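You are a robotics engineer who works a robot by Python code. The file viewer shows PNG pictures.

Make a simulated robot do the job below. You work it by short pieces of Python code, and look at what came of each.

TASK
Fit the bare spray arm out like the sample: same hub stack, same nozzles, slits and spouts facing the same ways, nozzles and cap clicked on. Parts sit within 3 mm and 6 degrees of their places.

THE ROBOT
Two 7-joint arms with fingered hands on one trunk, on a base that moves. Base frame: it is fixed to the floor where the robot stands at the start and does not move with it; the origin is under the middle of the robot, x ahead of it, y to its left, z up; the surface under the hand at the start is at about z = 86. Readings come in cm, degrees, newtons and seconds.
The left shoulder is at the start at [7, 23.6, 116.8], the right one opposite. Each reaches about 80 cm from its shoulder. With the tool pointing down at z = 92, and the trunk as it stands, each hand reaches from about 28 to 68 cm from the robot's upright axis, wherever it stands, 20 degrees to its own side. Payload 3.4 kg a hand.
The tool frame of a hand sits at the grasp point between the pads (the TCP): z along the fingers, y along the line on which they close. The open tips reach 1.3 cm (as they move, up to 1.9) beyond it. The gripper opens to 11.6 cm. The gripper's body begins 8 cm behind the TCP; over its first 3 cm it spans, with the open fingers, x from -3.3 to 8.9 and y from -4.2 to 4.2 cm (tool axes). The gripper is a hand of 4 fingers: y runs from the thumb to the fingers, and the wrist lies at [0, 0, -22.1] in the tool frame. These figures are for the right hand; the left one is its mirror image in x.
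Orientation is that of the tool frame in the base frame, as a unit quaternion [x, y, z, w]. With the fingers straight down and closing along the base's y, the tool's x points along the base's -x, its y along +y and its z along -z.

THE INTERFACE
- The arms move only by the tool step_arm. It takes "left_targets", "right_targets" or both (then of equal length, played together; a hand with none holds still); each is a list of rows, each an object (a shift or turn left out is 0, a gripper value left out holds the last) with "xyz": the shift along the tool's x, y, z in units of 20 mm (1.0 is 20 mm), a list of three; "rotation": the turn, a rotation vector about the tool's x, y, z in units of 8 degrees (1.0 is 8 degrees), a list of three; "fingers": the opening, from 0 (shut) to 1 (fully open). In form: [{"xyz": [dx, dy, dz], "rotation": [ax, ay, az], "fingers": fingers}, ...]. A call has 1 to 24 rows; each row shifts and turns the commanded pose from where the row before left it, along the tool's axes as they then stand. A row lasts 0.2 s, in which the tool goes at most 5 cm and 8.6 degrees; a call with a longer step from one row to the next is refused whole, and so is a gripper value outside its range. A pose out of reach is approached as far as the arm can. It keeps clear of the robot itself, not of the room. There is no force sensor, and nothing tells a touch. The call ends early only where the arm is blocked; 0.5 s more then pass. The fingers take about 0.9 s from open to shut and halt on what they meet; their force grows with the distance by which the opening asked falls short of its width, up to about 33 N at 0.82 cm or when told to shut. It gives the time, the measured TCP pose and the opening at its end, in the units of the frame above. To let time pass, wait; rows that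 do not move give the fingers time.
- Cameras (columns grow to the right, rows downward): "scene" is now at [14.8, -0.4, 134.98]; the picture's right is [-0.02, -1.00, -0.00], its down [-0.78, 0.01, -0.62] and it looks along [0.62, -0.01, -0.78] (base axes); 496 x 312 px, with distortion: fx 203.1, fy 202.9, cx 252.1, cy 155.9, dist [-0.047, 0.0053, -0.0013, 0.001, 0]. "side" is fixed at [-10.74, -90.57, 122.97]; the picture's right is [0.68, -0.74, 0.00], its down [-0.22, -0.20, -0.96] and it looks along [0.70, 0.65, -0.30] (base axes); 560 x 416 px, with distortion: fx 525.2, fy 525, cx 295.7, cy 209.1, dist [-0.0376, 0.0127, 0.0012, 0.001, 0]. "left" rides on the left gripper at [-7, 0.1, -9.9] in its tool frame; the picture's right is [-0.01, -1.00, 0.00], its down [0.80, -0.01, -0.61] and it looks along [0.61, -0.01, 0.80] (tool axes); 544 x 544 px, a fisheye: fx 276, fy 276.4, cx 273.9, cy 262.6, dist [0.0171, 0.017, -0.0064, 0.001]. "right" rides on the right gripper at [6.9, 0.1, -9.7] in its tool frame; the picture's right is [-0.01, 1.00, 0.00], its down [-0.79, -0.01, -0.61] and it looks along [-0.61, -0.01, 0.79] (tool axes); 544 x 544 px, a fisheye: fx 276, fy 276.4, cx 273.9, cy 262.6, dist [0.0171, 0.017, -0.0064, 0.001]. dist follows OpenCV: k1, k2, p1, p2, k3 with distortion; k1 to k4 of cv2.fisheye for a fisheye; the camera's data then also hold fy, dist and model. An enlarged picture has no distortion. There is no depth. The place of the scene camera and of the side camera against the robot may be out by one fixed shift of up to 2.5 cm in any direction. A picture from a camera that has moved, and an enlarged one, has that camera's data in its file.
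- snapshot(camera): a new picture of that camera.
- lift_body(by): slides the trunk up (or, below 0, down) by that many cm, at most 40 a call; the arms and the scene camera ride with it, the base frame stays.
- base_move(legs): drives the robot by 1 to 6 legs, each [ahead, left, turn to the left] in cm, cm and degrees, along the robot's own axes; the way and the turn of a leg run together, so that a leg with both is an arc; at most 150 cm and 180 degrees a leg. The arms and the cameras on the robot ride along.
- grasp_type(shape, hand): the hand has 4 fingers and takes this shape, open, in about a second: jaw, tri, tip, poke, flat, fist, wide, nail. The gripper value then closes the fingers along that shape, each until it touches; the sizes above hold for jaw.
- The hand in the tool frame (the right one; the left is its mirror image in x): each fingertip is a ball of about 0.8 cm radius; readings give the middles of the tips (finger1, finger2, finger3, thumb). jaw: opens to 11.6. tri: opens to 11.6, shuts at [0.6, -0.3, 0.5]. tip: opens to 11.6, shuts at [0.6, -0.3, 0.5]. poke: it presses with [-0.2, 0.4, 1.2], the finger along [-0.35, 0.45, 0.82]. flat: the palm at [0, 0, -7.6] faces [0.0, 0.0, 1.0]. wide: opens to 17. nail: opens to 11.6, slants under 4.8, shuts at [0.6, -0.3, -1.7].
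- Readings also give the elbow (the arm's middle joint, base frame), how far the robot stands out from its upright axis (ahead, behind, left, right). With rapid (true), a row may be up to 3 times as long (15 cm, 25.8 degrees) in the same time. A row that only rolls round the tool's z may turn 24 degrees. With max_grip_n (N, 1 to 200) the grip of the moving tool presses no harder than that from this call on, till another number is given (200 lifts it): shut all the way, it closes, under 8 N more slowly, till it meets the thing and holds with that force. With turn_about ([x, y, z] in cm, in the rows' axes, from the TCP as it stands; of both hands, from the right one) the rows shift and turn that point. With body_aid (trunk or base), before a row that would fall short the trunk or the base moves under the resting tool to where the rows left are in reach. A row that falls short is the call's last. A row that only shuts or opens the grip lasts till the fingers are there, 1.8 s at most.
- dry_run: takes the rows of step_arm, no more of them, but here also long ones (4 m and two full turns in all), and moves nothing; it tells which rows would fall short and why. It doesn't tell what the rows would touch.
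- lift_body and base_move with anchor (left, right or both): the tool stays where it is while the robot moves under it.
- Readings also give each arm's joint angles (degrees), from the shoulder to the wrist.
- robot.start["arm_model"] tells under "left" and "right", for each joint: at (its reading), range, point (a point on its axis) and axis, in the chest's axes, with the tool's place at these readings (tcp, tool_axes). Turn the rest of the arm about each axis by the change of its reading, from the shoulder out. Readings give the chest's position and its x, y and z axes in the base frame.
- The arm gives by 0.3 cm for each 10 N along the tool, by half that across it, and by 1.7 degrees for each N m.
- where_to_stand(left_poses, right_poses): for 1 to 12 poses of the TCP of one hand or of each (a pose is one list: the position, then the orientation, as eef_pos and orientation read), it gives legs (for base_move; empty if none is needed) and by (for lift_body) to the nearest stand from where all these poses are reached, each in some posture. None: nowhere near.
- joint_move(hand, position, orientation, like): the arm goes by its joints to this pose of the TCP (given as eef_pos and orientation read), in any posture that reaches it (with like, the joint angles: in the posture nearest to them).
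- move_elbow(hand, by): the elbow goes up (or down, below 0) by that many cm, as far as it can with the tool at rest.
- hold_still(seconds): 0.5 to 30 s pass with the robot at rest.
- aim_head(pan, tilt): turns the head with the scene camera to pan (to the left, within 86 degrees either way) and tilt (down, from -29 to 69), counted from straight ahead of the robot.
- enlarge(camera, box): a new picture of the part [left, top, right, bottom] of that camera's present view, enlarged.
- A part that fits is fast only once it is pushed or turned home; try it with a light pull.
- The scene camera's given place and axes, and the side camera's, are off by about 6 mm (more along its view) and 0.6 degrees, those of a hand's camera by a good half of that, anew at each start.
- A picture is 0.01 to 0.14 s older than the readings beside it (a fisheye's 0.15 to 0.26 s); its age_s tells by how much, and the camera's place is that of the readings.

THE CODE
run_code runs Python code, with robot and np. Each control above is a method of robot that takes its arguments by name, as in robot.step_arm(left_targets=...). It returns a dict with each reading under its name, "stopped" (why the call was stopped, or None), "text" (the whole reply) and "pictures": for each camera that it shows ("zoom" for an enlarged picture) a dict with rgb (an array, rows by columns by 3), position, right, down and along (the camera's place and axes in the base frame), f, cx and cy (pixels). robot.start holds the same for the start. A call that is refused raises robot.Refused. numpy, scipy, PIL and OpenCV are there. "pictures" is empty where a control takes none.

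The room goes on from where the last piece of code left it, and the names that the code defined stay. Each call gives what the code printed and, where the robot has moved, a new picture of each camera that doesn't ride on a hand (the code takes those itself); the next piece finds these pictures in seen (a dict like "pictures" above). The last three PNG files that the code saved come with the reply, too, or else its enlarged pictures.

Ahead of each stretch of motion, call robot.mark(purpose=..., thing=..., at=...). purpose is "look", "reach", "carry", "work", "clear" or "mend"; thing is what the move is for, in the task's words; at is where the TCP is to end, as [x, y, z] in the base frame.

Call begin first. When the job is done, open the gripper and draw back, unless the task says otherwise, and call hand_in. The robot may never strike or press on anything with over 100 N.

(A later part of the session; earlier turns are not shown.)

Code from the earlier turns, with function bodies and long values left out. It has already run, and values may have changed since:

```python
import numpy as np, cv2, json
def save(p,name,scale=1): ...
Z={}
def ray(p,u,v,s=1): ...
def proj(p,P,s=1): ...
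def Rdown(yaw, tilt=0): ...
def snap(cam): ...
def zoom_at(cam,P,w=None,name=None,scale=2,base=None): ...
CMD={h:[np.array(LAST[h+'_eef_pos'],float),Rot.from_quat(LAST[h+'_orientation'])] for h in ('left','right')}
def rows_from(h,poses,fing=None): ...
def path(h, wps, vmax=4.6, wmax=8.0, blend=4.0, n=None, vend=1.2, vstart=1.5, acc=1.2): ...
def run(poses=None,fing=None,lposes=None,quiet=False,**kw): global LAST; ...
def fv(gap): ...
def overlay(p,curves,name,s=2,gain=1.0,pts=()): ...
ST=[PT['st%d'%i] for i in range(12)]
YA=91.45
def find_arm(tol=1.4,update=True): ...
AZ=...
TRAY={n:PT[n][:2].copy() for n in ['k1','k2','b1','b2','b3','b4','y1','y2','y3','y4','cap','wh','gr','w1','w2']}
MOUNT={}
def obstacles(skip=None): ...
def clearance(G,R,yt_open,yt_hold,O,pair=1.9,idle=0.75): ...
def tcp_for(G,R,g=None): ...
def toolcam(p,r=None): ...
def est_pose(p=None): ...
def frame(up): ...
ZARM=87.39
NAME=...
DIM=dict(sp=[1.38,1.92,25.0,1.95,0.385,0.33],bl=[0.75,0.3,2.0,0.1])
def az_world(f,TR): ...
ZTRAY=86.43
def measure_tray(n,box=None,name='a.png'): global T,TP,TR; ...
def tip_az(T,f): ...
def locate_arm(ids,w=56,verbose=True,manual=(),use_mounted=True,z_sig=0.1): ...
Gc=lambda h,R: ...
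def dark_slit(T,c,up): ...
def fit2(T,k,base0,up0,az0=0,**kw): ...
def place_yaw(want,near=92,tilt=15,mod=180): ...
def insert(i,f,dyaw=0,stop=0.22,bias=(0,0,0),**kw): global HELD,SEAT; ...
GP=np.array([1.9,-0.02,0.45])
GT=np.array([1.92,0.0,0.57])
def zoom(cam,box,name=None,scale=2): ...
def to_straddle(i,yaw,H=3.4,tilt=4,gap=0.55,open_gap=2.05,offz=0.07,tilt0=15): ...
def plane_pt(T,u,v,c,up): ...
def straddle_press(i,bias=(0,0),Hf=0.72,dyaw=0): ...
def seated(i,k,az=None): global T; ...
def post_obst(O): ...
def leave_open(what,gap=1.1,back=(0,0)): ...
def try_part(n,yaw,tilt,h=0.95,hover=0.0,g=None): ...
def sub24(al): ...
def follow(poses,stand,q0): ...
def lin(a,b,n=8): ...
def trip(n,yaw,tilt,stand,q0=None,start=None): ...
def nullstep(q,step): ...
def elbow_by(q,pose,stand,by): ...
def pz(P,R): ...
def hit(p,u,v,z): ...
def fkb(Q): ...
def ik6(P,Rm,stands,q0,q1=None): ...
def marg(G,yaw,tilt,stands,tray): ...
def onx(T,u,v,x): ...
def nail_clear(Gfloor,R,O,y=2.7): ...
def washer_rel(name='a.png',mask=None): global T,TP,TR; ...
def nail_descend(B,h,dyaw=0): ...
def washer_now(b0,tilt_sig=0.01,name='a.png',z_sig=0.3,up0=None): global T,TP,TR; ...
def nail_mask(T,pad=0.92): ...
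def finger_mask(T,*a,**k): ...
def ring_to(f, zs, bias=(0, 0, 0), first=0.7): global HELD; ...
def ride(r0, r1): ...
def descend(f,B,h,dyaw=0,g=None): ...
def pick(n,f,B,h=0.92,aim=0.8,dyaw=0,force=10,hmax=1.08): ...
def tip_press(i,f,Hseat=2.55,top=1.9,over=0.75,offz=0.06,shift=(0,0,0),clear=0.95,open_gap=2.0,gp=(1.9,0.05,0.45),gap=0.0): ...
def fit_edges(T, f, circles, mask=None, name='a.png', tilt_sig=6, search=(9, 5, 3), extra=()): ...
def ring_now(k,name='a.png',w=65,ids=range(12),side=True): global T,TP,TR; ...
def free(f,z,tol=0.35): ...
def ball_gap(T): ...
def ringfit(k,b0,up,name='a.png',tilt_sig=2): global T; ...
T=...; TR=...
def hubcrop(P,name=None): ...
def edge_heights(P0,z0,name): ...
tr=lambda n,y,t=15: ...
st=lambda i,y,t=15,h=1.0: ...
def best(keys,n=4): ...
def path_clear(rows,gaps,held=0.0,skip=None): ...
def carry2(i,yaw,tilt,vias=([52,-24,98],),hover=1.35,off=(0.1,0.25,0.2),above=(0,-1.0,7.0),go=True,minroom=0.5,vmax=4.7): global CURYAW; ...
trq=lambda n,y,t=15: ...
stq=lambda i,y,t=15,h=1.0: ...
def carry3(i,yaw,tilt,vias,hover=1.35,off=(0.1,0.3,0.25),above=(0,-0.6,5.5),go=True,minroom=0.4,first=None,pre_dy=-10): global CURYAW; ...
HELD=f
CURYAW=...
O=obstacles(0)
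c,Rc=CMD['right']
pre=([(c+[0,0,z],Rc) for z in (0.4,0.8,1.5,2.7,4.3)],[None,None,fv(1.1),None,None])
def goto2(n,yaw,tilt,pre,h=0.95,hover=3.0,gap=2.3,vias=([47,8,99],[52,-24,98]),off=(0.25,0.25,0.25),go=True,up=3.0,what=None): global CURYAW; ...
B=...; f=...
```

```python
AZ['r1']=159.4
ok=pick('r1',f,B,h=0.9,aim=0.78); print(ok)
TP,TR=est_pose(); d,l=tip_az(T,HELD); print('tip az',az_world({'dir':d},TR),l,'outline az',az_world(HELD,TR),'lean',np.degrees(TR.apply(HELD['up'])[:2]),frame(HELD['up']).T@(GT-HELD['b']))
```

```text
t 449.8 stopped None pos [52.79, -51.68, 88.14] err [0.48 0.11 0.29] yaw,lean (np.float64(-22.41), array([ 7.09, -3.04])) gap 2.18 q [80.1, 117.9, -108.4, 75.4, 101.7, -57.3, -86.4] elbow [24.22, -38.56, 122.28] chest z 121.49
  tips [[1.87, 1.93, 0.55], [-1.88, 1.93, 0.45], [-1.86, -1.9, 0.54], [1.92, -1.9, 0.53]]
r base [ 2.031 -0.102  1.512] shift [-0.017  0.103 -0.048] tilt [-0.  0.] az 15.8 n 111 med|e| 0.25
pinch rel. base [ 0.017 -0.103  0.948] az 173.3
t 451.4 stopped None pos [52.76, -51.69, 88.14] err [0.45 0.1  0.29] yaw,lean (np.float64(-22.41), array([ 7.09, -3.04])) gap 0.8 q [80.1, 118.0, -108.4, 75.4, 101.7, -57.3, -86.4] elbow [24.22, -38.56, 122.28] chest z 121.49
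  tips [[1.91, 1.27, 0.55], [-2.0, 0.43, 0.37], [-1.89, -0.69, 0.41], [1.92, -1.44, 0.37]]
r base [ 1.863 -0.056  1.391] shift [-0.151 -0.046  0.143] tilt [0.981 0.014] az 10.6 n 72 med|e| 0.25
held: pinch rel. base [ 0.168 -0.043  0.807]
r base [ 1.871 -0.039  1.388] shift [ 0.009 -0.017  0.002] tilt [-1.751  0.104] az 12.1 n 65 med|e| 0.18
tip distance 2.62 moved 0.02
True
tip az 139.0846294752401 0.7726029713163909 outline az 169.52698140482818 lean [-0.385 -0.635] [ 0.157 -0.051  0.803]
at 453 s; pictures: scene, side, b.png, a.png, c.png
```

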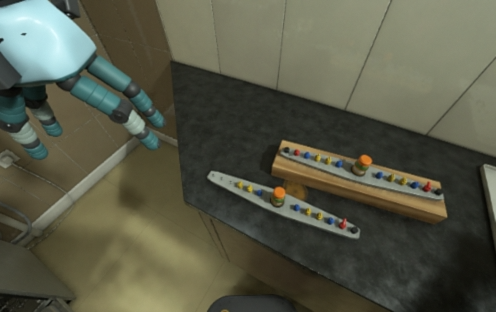

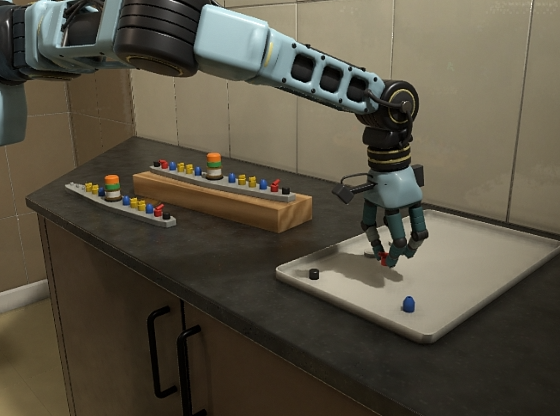

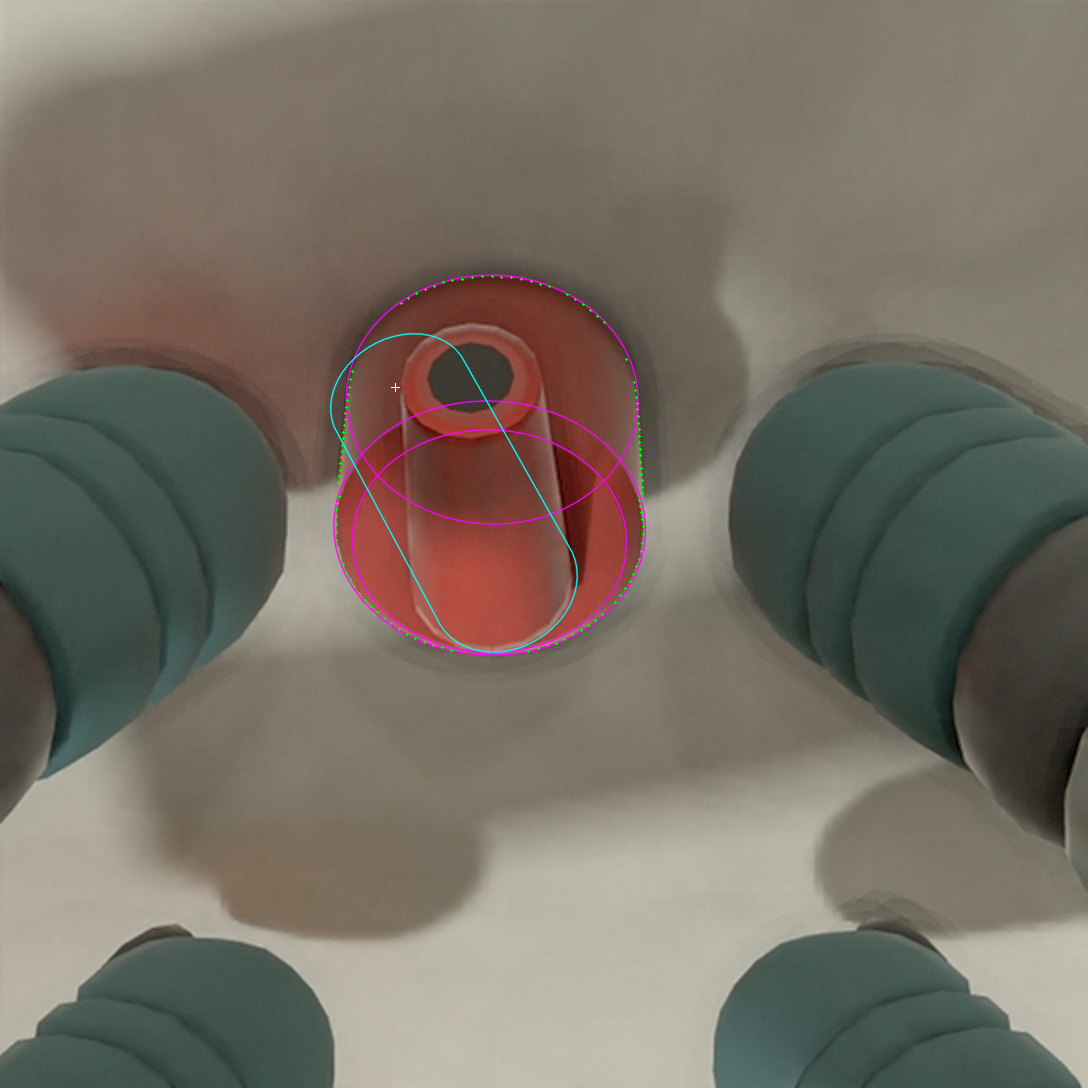

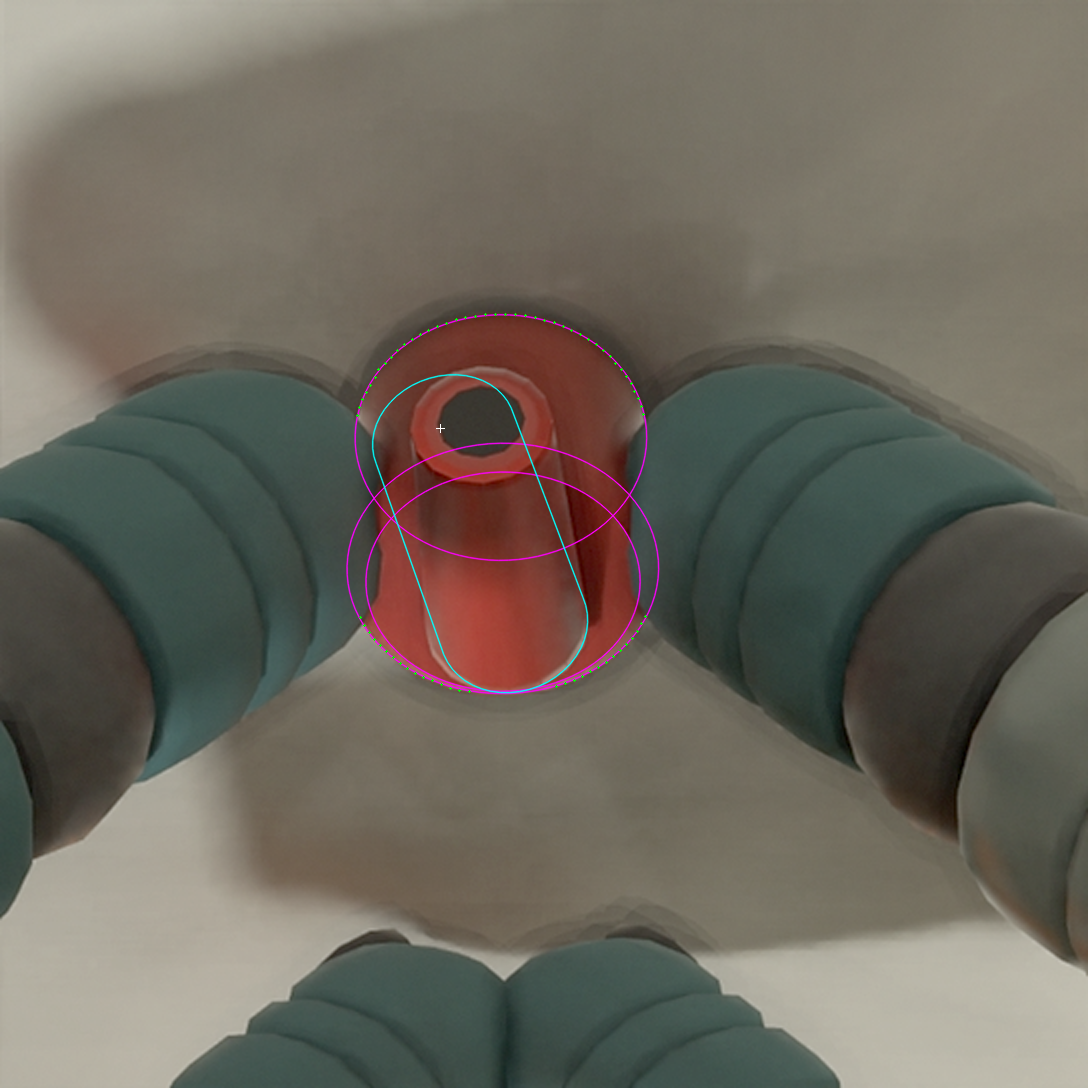

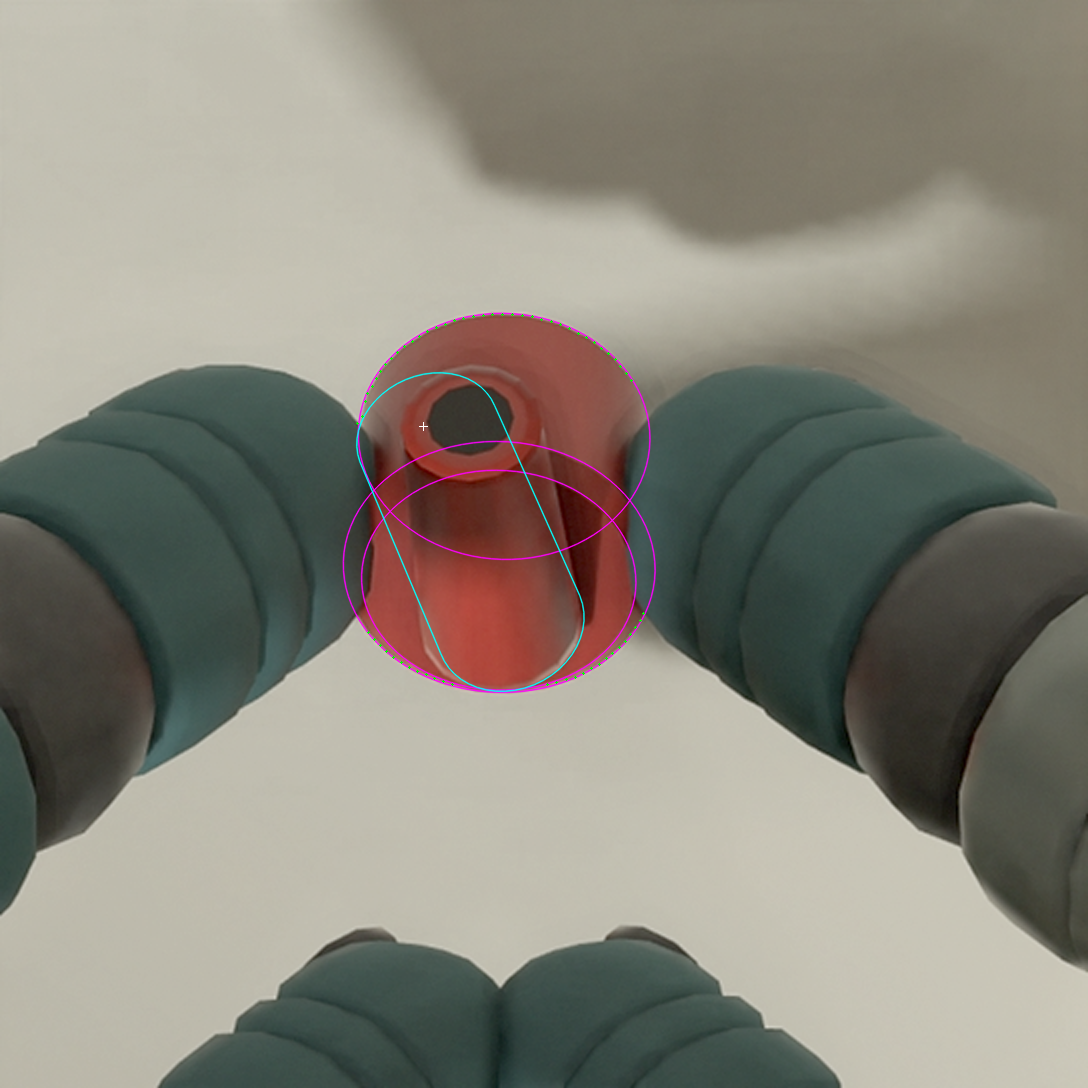

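```python
def red_fit(T,f,pin=None,name='a.png',tilt_sig=3,z_sig=0.3):
    g=dict(f)
    for it in range(2):
        c=g['b']+g['up']*DIM['sp'][1]; u,v=proj(T,c+g['dir']*DIM['sp'][0])[0]
        gg=T['rgb'][...,0].astype(float)-T['rgb'][...,1]; yy,xx=np.mgrid[:gg.shape[0],:gg.shape[1]]; m=np.hypot(xx-u,yy-v)<40
        th=0.45*np.percentile(gg[m],80); n,lab,st_,cen=cv2.connectedComponentsWithStats(cv2.morphologyEx(((gg<th)&(np.hypot(xx-u,yy-v)<70)).astype(np.uint8),cv2.MORPH_OPEN,np.ones((5,5),np.uint8)))
        cand=[j for j in range(1,n) if 300<st_[j,4]<2500 and st_[j,4]>0.7*st_[j,2]*st_[j,3]]; j=min(cand,key=lambda j: np.hypot(*(cen[j]-[u,v]))); uv=cen[j]
        def tipdir(g):
            c=g['b']+g['up']*DIM['sp'][1]; o,d=ray(T,*uv); P=o+d*((c-o)@g['up'])/(d@g['up']); return (P-c)/np.linalg.norm(P-c),np.linalg.norm(P-c)
        d,l=tipdir(g); e=frame(g['up']).T@d; az=np.degrees(np.arctan2(e[1],e[0]))
        kw={} if pin is None else dict(pin=pin)
        g=fit2(T,'r',g['b'],g['up'],az,pos_sig=(1,1,z_sig),tilt_sig=tilt_sig,az_sig=0.05,mask=finger_mask(T),name=name,search=(16,8,3) if it==0 else (4,3),verbose=it==1,**kw)
        g['dir'],l=tipdir(g)
    e=frame(g['up']).T@g['dir']; g['az']=np.degrees(np.arctan2(e[1],e[0])); g['h']=float((GT-g['b'])@g['up']); g['n']='r1'
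    print('spout az',round(az_world(g,TR)%360,1),'len',round(l,2),'lean',np.degrees(TR.apply(g['up'])[:2]),'pinch',frame(g['up']).T@(GT-g['b'])); return g
print(DIM['sp'])
HELD['dir']=frame(HELD['up'])@np.array([1,0.07,0]); HELD=red_fit(T,HELD)
yaw=place_yaw(YA+90,near=0,tilt=8,mod=360); print(yaw)
print(carry3(1,yaw,8,vias=([50,-22,98],[46,17,99]),first=(0,2,2.6),off=(0.3,0.35,0.25),go=False))
```

```text
[1.42, 1.95, 21.0, 1.8, 0.39, 0.33]
r base [ 1.843 -0.034  1.444] shift [ 0.    -0.001 -0.002] tilt [-0.212 -0.193] az 2.9 n 64 med|e| 0.16
spout az 160.3 len 1.44 lean [-0.403 -1.321] pinch [ 0.196 -0.057  0.854]
-1.2162758464598937
22 rows; least room (1.4, 'st2') [(4.2, 'stack'), (4.0, 'stack'), (6.4, 'y1'), (5.8, 'y2'), (5.1, 'y2'), (2.7, 'st2'), (1.4, 'st2')]
True
at 453 s; pictures: scene, side, a.png
```

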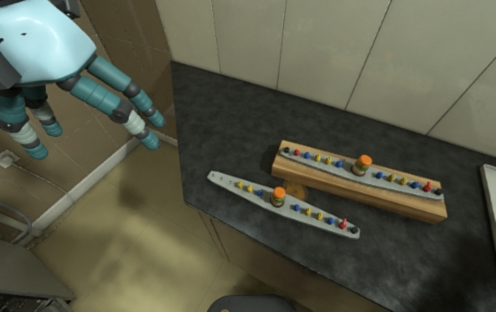

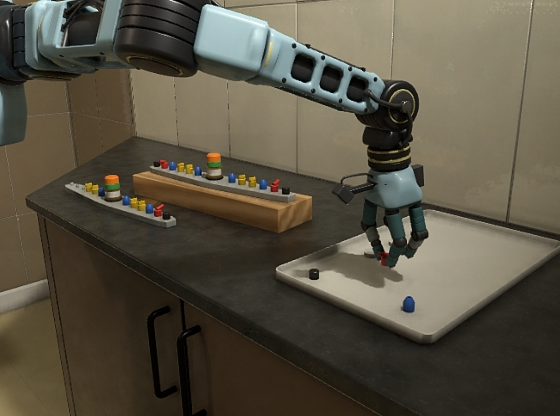

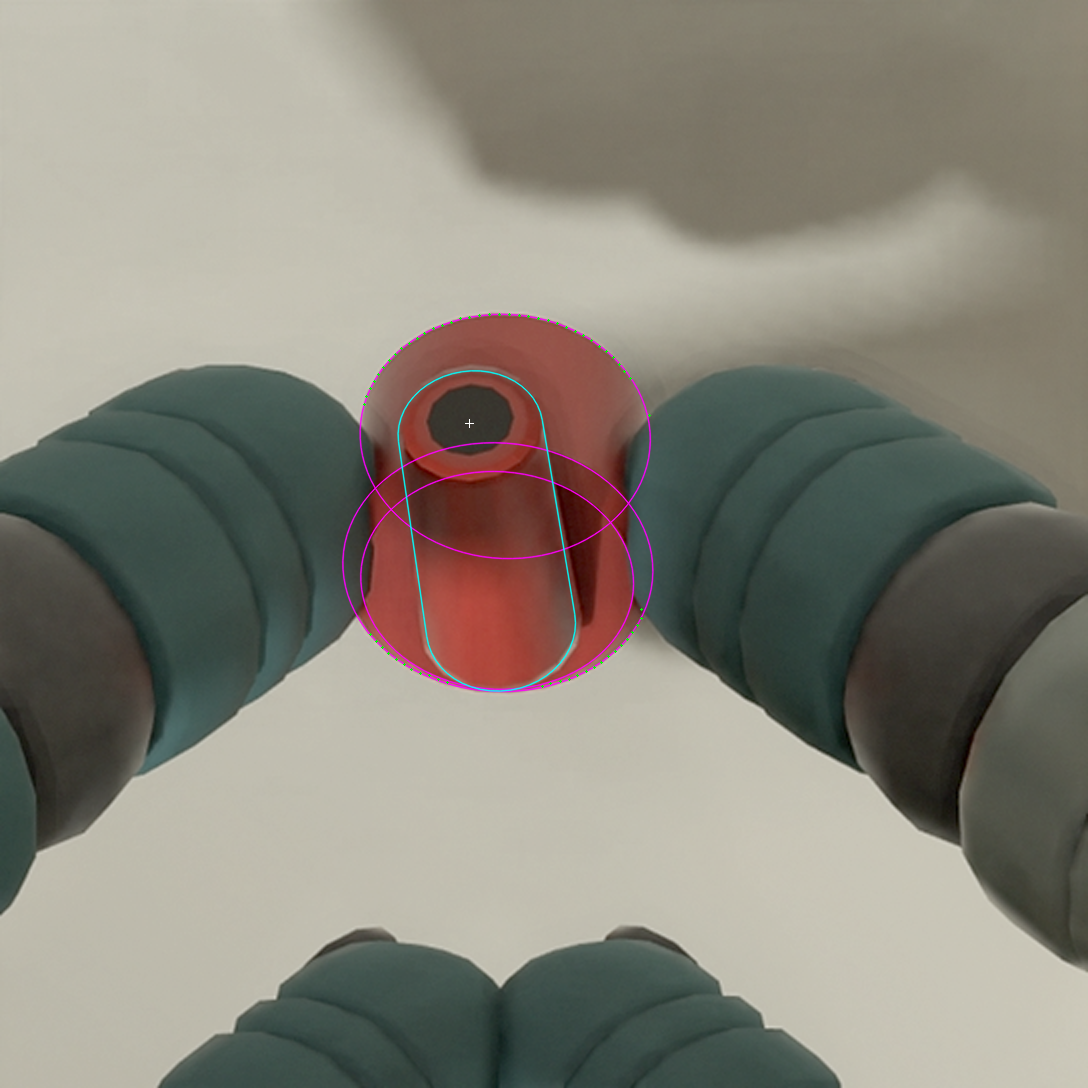

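```python
del TRAY['r1']
def red_now(i,name='a.png',ids=(0,1,2,3,4,5),on=False):
    global T,TP,TR
    TP,TR=locate_arm([j for j in ids if not(on and j==i)]); T=toolcam(zoom('right',[215,150,335,270]))
    up=TR.inv().apply([0,0,1]); pin=(TR.inv().apply(ST[i]-TP)-0.2*up,0.3,(0.06,0.06,5)) if on else None
    g=red_fit(T,HELD,pin=pin,name=name,z_sig=0.1 if not on else 0.3)
    print('base - seat',TP+TR.apply(g['b'])-[*ST[i][:2],ZARM],'want',round(YA+90,1),'TP-CMD',TP-CMD['right'][0]); return g
if carry3(1,yaw,8,vias=([50,-22,98],[46,17,99]),first=(0,2,2.6),off=(0.3,0.35,0.25)):
    f=red_now(1); save(snap('right'),'b.png',2)
    Z['d8']=zoom_at('side',ST[1]+[0,0,1],50); overlay(Z['d8'],[],'c.png',gain=1.6)
```

```text
22 rows; least room (1.4, 'st2') [(4.2, 'stack'), (4.0, 'stack'), (6.4, 'y1'), (5.8, 'y2'), (5.1, 'y2'), (2.7, 'st2'), (1.4, 'st2')]
t 458.5 stopped None pos [45.47, 34.4, 91.16] err [0.34 0.02 0.26] yaw,lean (np.float64(-1.15), array([ 8.12, -0.2 ])) gap 0.74 q [75.0, -1.7, -86.7, 70.5, 66.6, -89.9, 10.2] elbow [43.93, 3.86, 115.04] chest z 121.63
  tips [[1.92, 1.17, 0.51], [-2.0, 0.43, 0.37], [-1.89, -0.69, 0.41], [1.87, -1.22, 0.41]]
marks [(0, 0.95, 0.25), (1, 0.95, 0.33), (2, 0.95, 0.29), (3, 'y', 0.42)] used [(0, 0.001), (1, 0.001), (2, 0.001), (3, 0.008)] dpose [ 0.049  0.168 -0.033  0.017 -0.004 -0.21 ]
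r base [ 1.539 -0.035  1.456] shift [ 0.     0.    -0.007] tilt [ 0.063 -0.465] az -0.5 n 59 med|e| 0.23
spout az 178.7 len 1.48 lean [ 1.118 -0.215] pinch [ 0.518 -0.041  0.813]
base - seat [ 0.437 -0.209  2.101] want 181.6 TP-CMD [0.432 0.158 0.253]
at 458 s; pictures: scene, side, a.png, b.png, c.png
```

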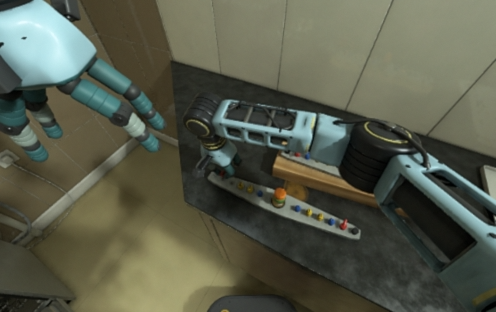

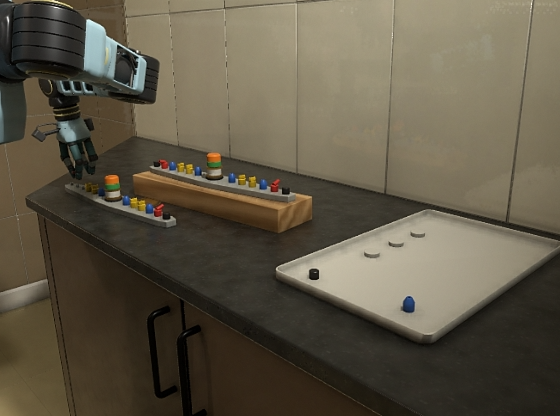

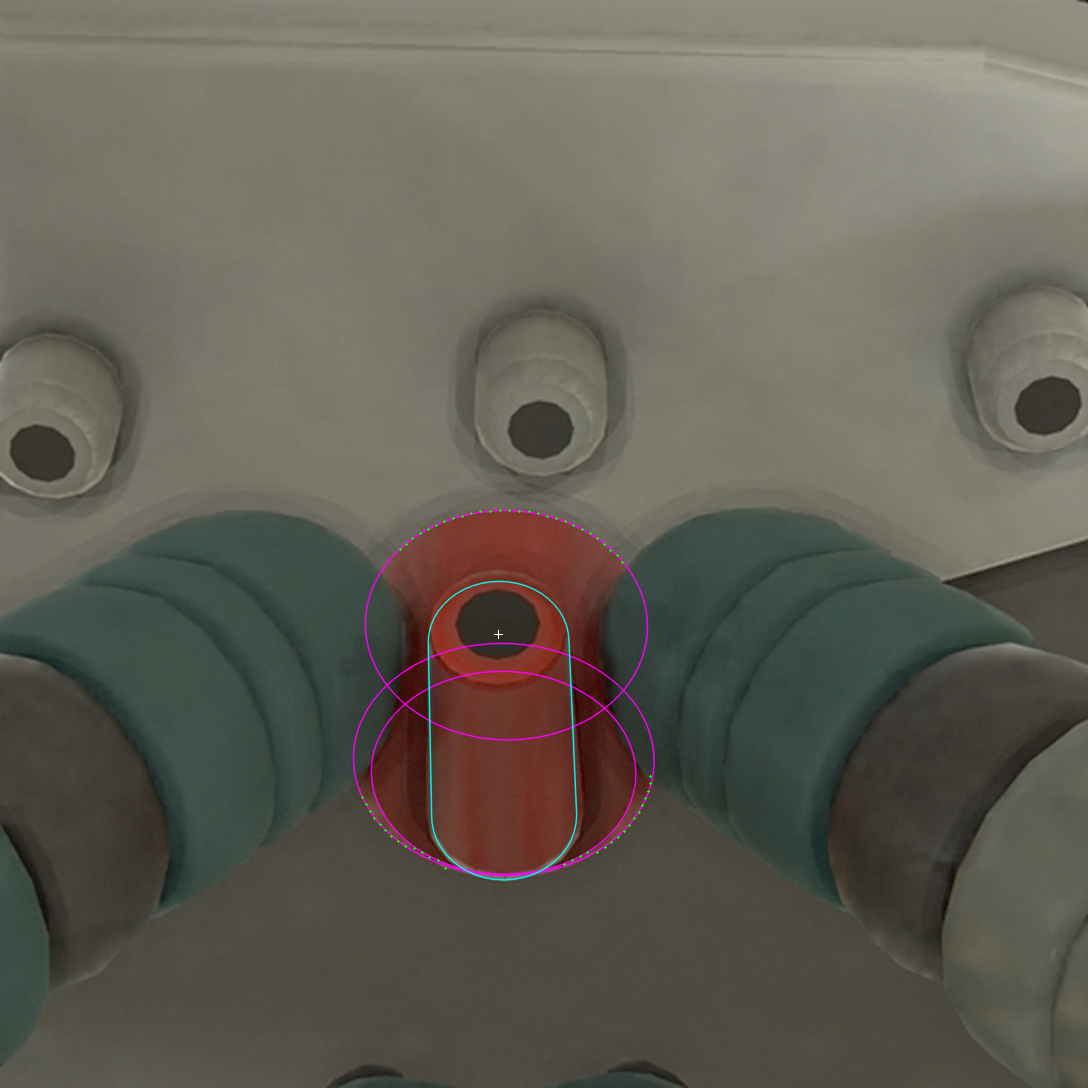

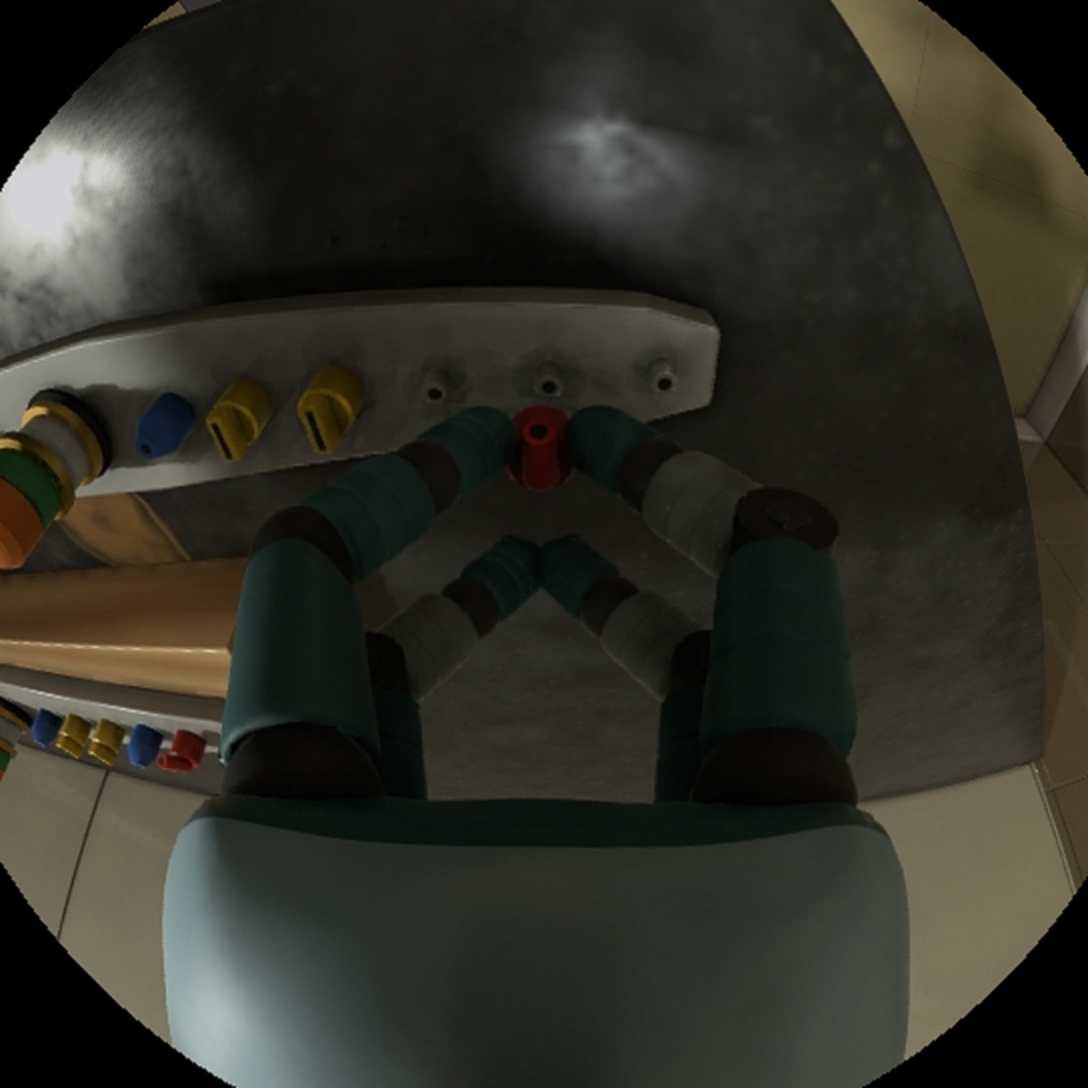

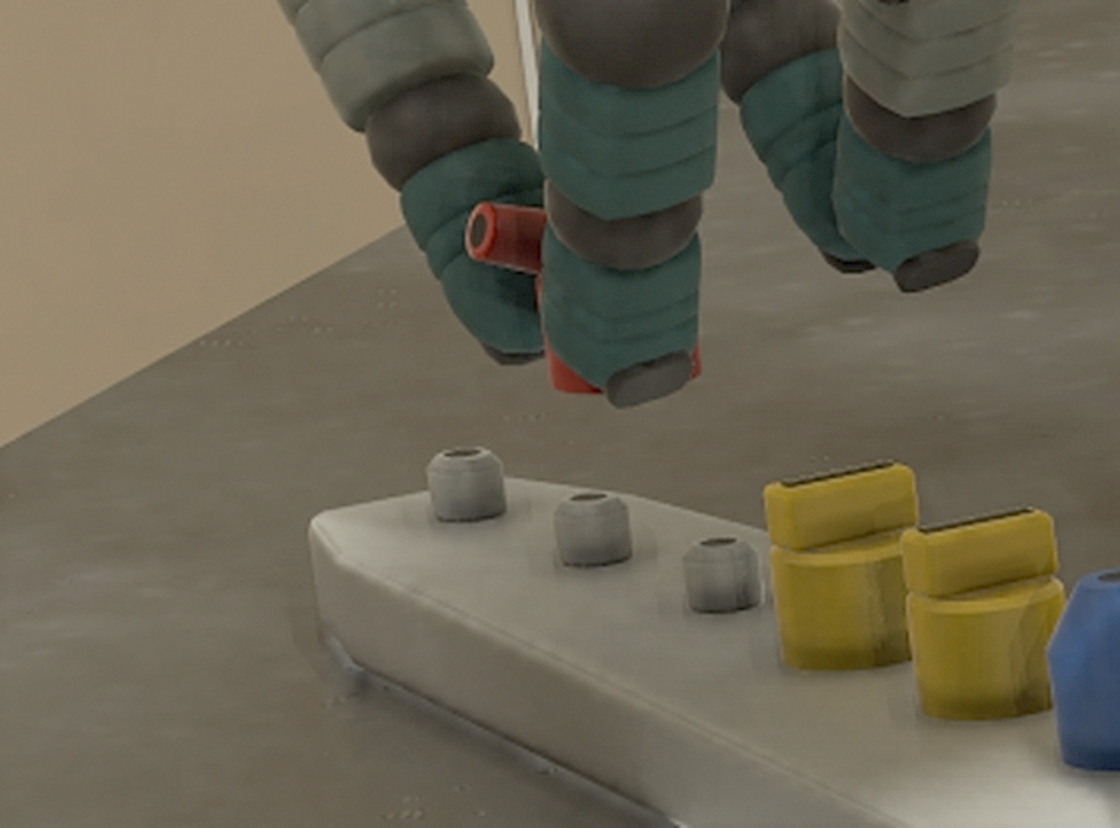

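```python
HELD=f
insert(1,f,dyaw=3.3,stop=0.36,bias=(-0.04,0.0,0),max_grip_n=6)
f=red_now(1,on=True)
Z['d8']=zoom_at('side',ST[1]+[0,0,1],50); overlay(Z['d8'],[],'c.png',gain=1.6)
```

```text
t 460.2 stopped None pos [44.84, 34.72, 89.53] err [0.2  0.06 0.37] yaw,lean (np.float64(2.09), array([8.01, 0.03])) gap 0.73 q [73.4, -2.6, -87.9, 69.4, 65.5, -87.9, 7.3] elbow [43.71, 4.11, 114.11] chest z 121.65
  tips [[1.9, 1.22, 0.35], [-2.0, 0.43, 0.37], [-1.89, -0.69, 0.41], [1.87, -1.22, 0.41]]
marks [(3, 'y', 0.42), (4, 'y', 0.46)] used [(3, 0.009), (4, 0.008)] dpose [ 0.057  0.073 -0.045 -0.019 -0.003 -0.176]
r base [1.427 0.006 1.353] shift [-0.001 -0.005  0.013] tilt [-0.153  1.194] az 0.8 n 64 med|e| 0.27
spout az 183.4 len 1.58 lean [-1.786 -1.988] pinch [ 0.574 -0.024  0.725]
base - seat [-0.041  0.032  0.537] want 181.6 TP-CMD [0.344 0.146 0.311]
at 460 s; pictures: scene, side, a.png, c.png
```

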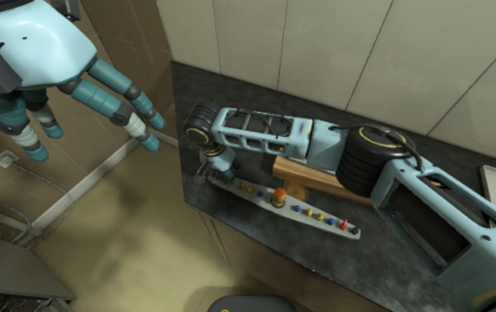

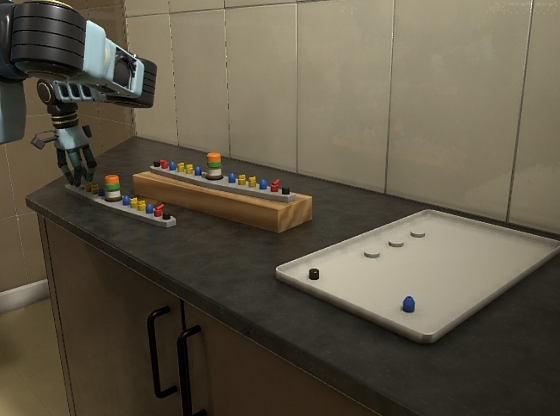

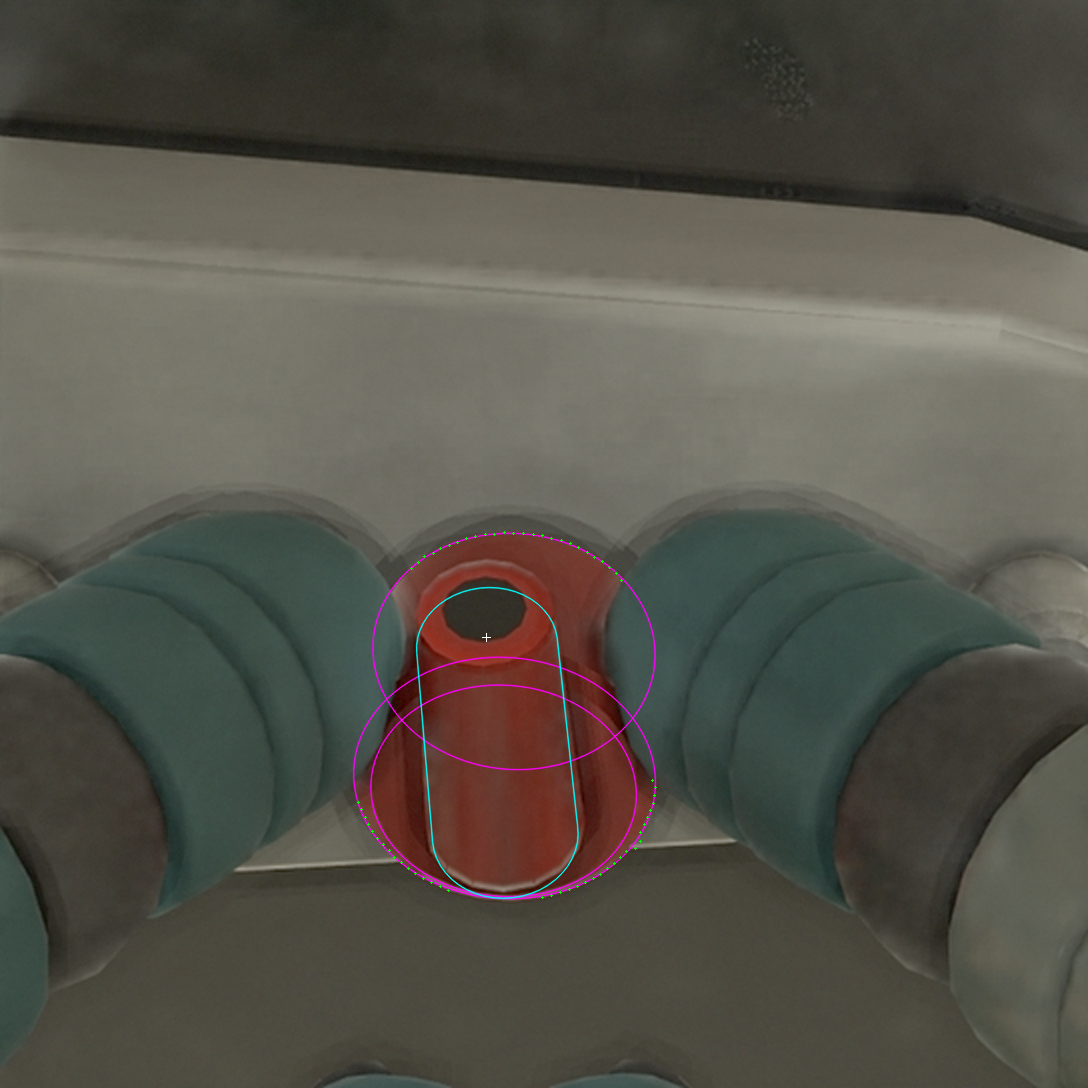

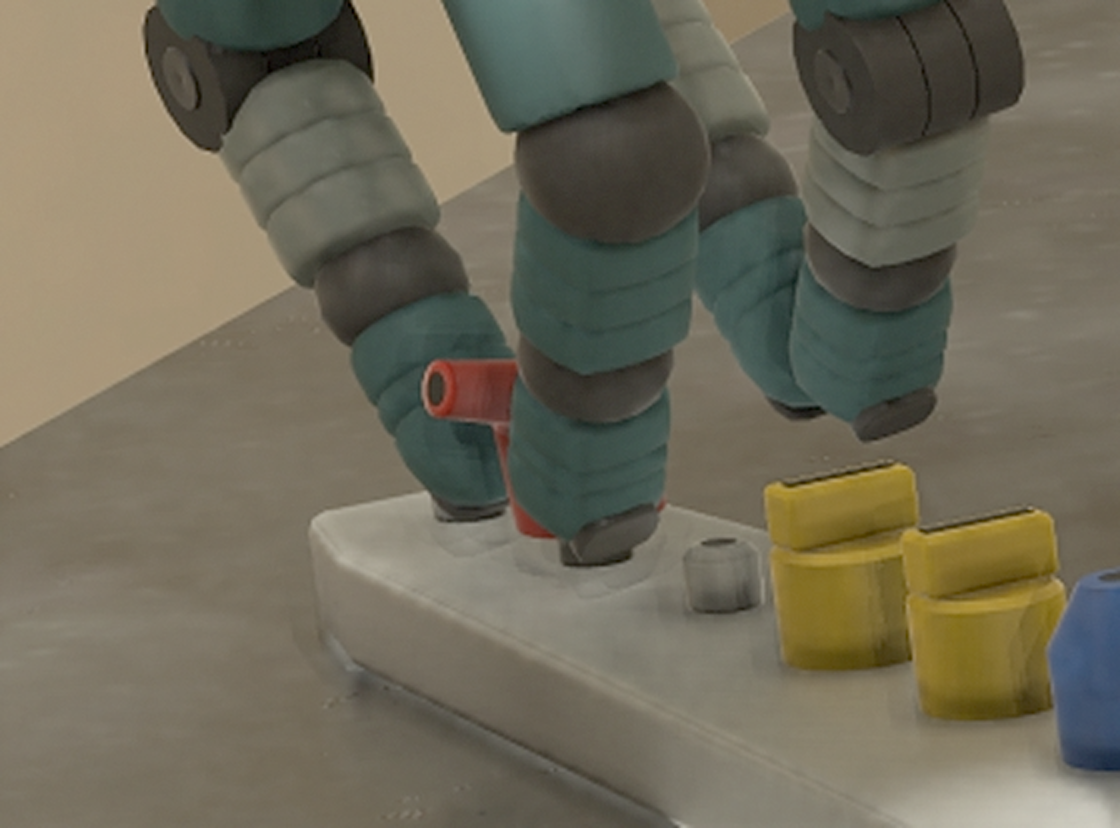

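```python
HELD=f; c,Rc=CMD['right']; off=TP-c; off[2]=0.24; i=1
R1=Rdown(YA-90,4); c1=c+[0.08,0,0.08]; G0=c1+Rc.apply(GP); G1=np.array([*ST[i][:2],ZARM+3.5])-off+[0.05,0,0]
rows=[(c1,Rc),(c1,Rc),(c1+[0,0,0.05],Rc),(c1+[0,0,0.6],Rc),(c1+[0,0,1.2],Rc)]; F=[None]+[fv(2.05)]*4
for k,s in enumerate(np.linspace(0,1,5)[1:]):
    R=Rdown(2.1+(YA-90-2.1)*s,8-4*s); G=G0*(1-s)+G1*s; G[2]=min(G1[2],G0[2]+1.2+0.5*(k+1)); rows.append((G-R.apply(GP),R)); F.append(fv(0.7) if k>=2 else None)
robot.mark(purpose='work',thing='red nozzle, pressed home on its shoulders',at=[float(x) for x in rows[-1][0]-[0,0,1.9]])
run(rows[:1],quiet=True); run(rows[1:],F[1:],max_grip_n=200); CURYAW=YA-90
TP,TR=locate_arm([0,2,3,4,5]); up=TR.inv().apply([0,0,1]); b0=TR.inv().apply(np.array([*ST[i][:2],ZARM+0.47])-TP); u,v=proj(toolcam(snap('right')),b0+up)[0]
T=toolcam(zoom('right',[int(u-50),int(v-50),int(u+50),int(v+50)]))
g=red_fit(T,dict(f,b=b0,up=up,dir=TR.inv().apply([-1,-0.03,0])),pin=(TR.inv().apply(ST[i]-TP)-0.2*up,0.05,(0.05,0.05,0.2)),tilt_sig=6)
print('base - seat',TP+TR.apply(g['b'])-[*ST[i][:2],ZARM],'GP-axis',TP+TR.apply(GP)-[*ST[i][:2],ZARM],'TP-CMD',TP-CMD['right'][0])
Z['d8']=zoom_at('side',ST[1]+[0,0,1],50); overlay(Z['d8'],[],'c.png',gain=1.6)
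```

```text
t 463.9 stopped None pos [45.77, 34.69, 91.54] err [0.4  0.04 0.31] yaw,lean (np.float64(1.61), array([3.89, 0.05])) gap 0.77 q [74.5, -1.9, -84.3, 67.3, 69.2, -89.8, 3.8] elbow [44.12, 3.65, 114.66] chest z 121.73
  tips [[1.86, 0.63, 0.31], [-1.89, 0.72, 0.28], [-1.98, -0.7, 0.2], [1.95, -0.92, 0.31]]
marks [(0, 0.95, 0.25), (2, 0.95, 0.26), (3, 'y', 0.39)] used [(0, 0.001), (2, 0.001), (3, 0.005)] dpose [-0.008  0.08  -0.132  0.01  -0.006 -0.417]
r base [2.126 0.028 3.387] shift [-0.002  0.    -0.001] tilt [0.051 0.517] az 2.1 n 77 med|e| 0.2
spout az 184.3 len 1.35 lean [-1.107 -0.979] pinch [-0.065 -0.025  2.824]
base - seat [0.014 0.001 0.458] GP-axis [ 0.035 -0.04   3.404] TP-CMD [0.329 0.121 0.144]
at 464 s; pictures: scene, side, a.png, c.png
```

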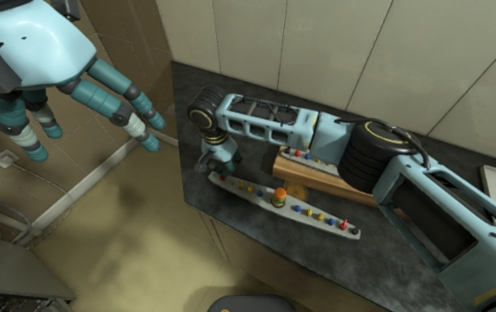

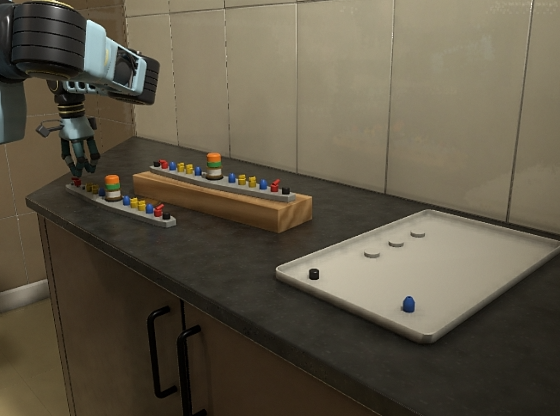

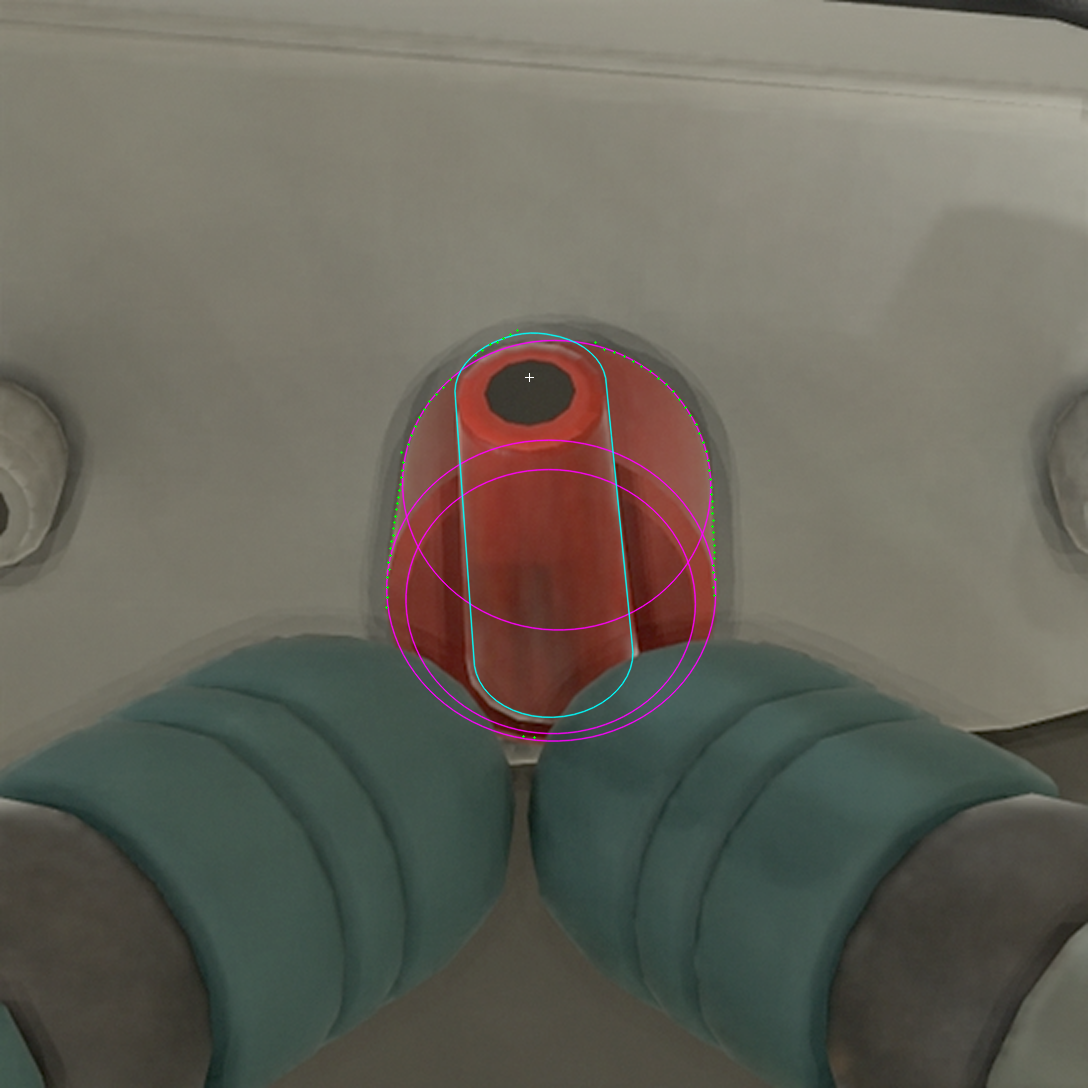

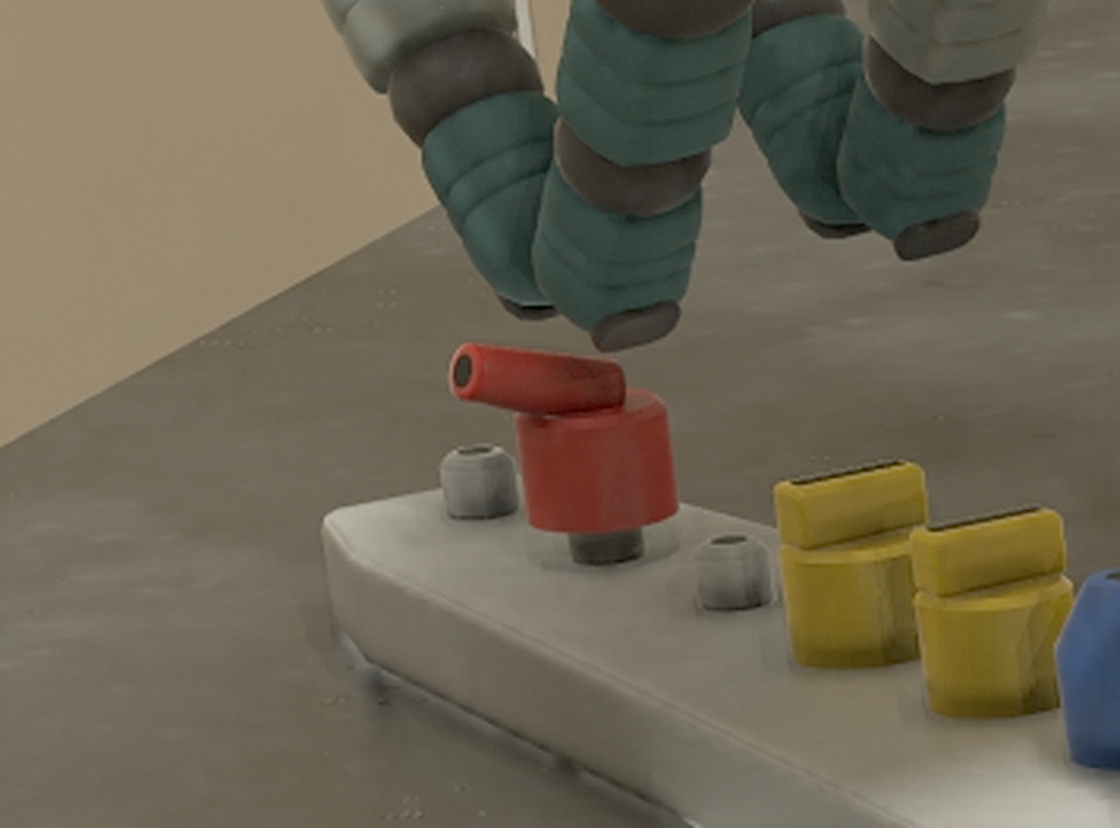

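```python
r=robot.snapshot(camera='right'); print(r['text'][:900])
T=toolcam(zoom('right',[int(u-50),int(v-50),int(u+50),int(v+50)])); overlay(T,[],'a.png',gain=1.5)
```

```text
taken
at 464 s; pictures: a.png
```

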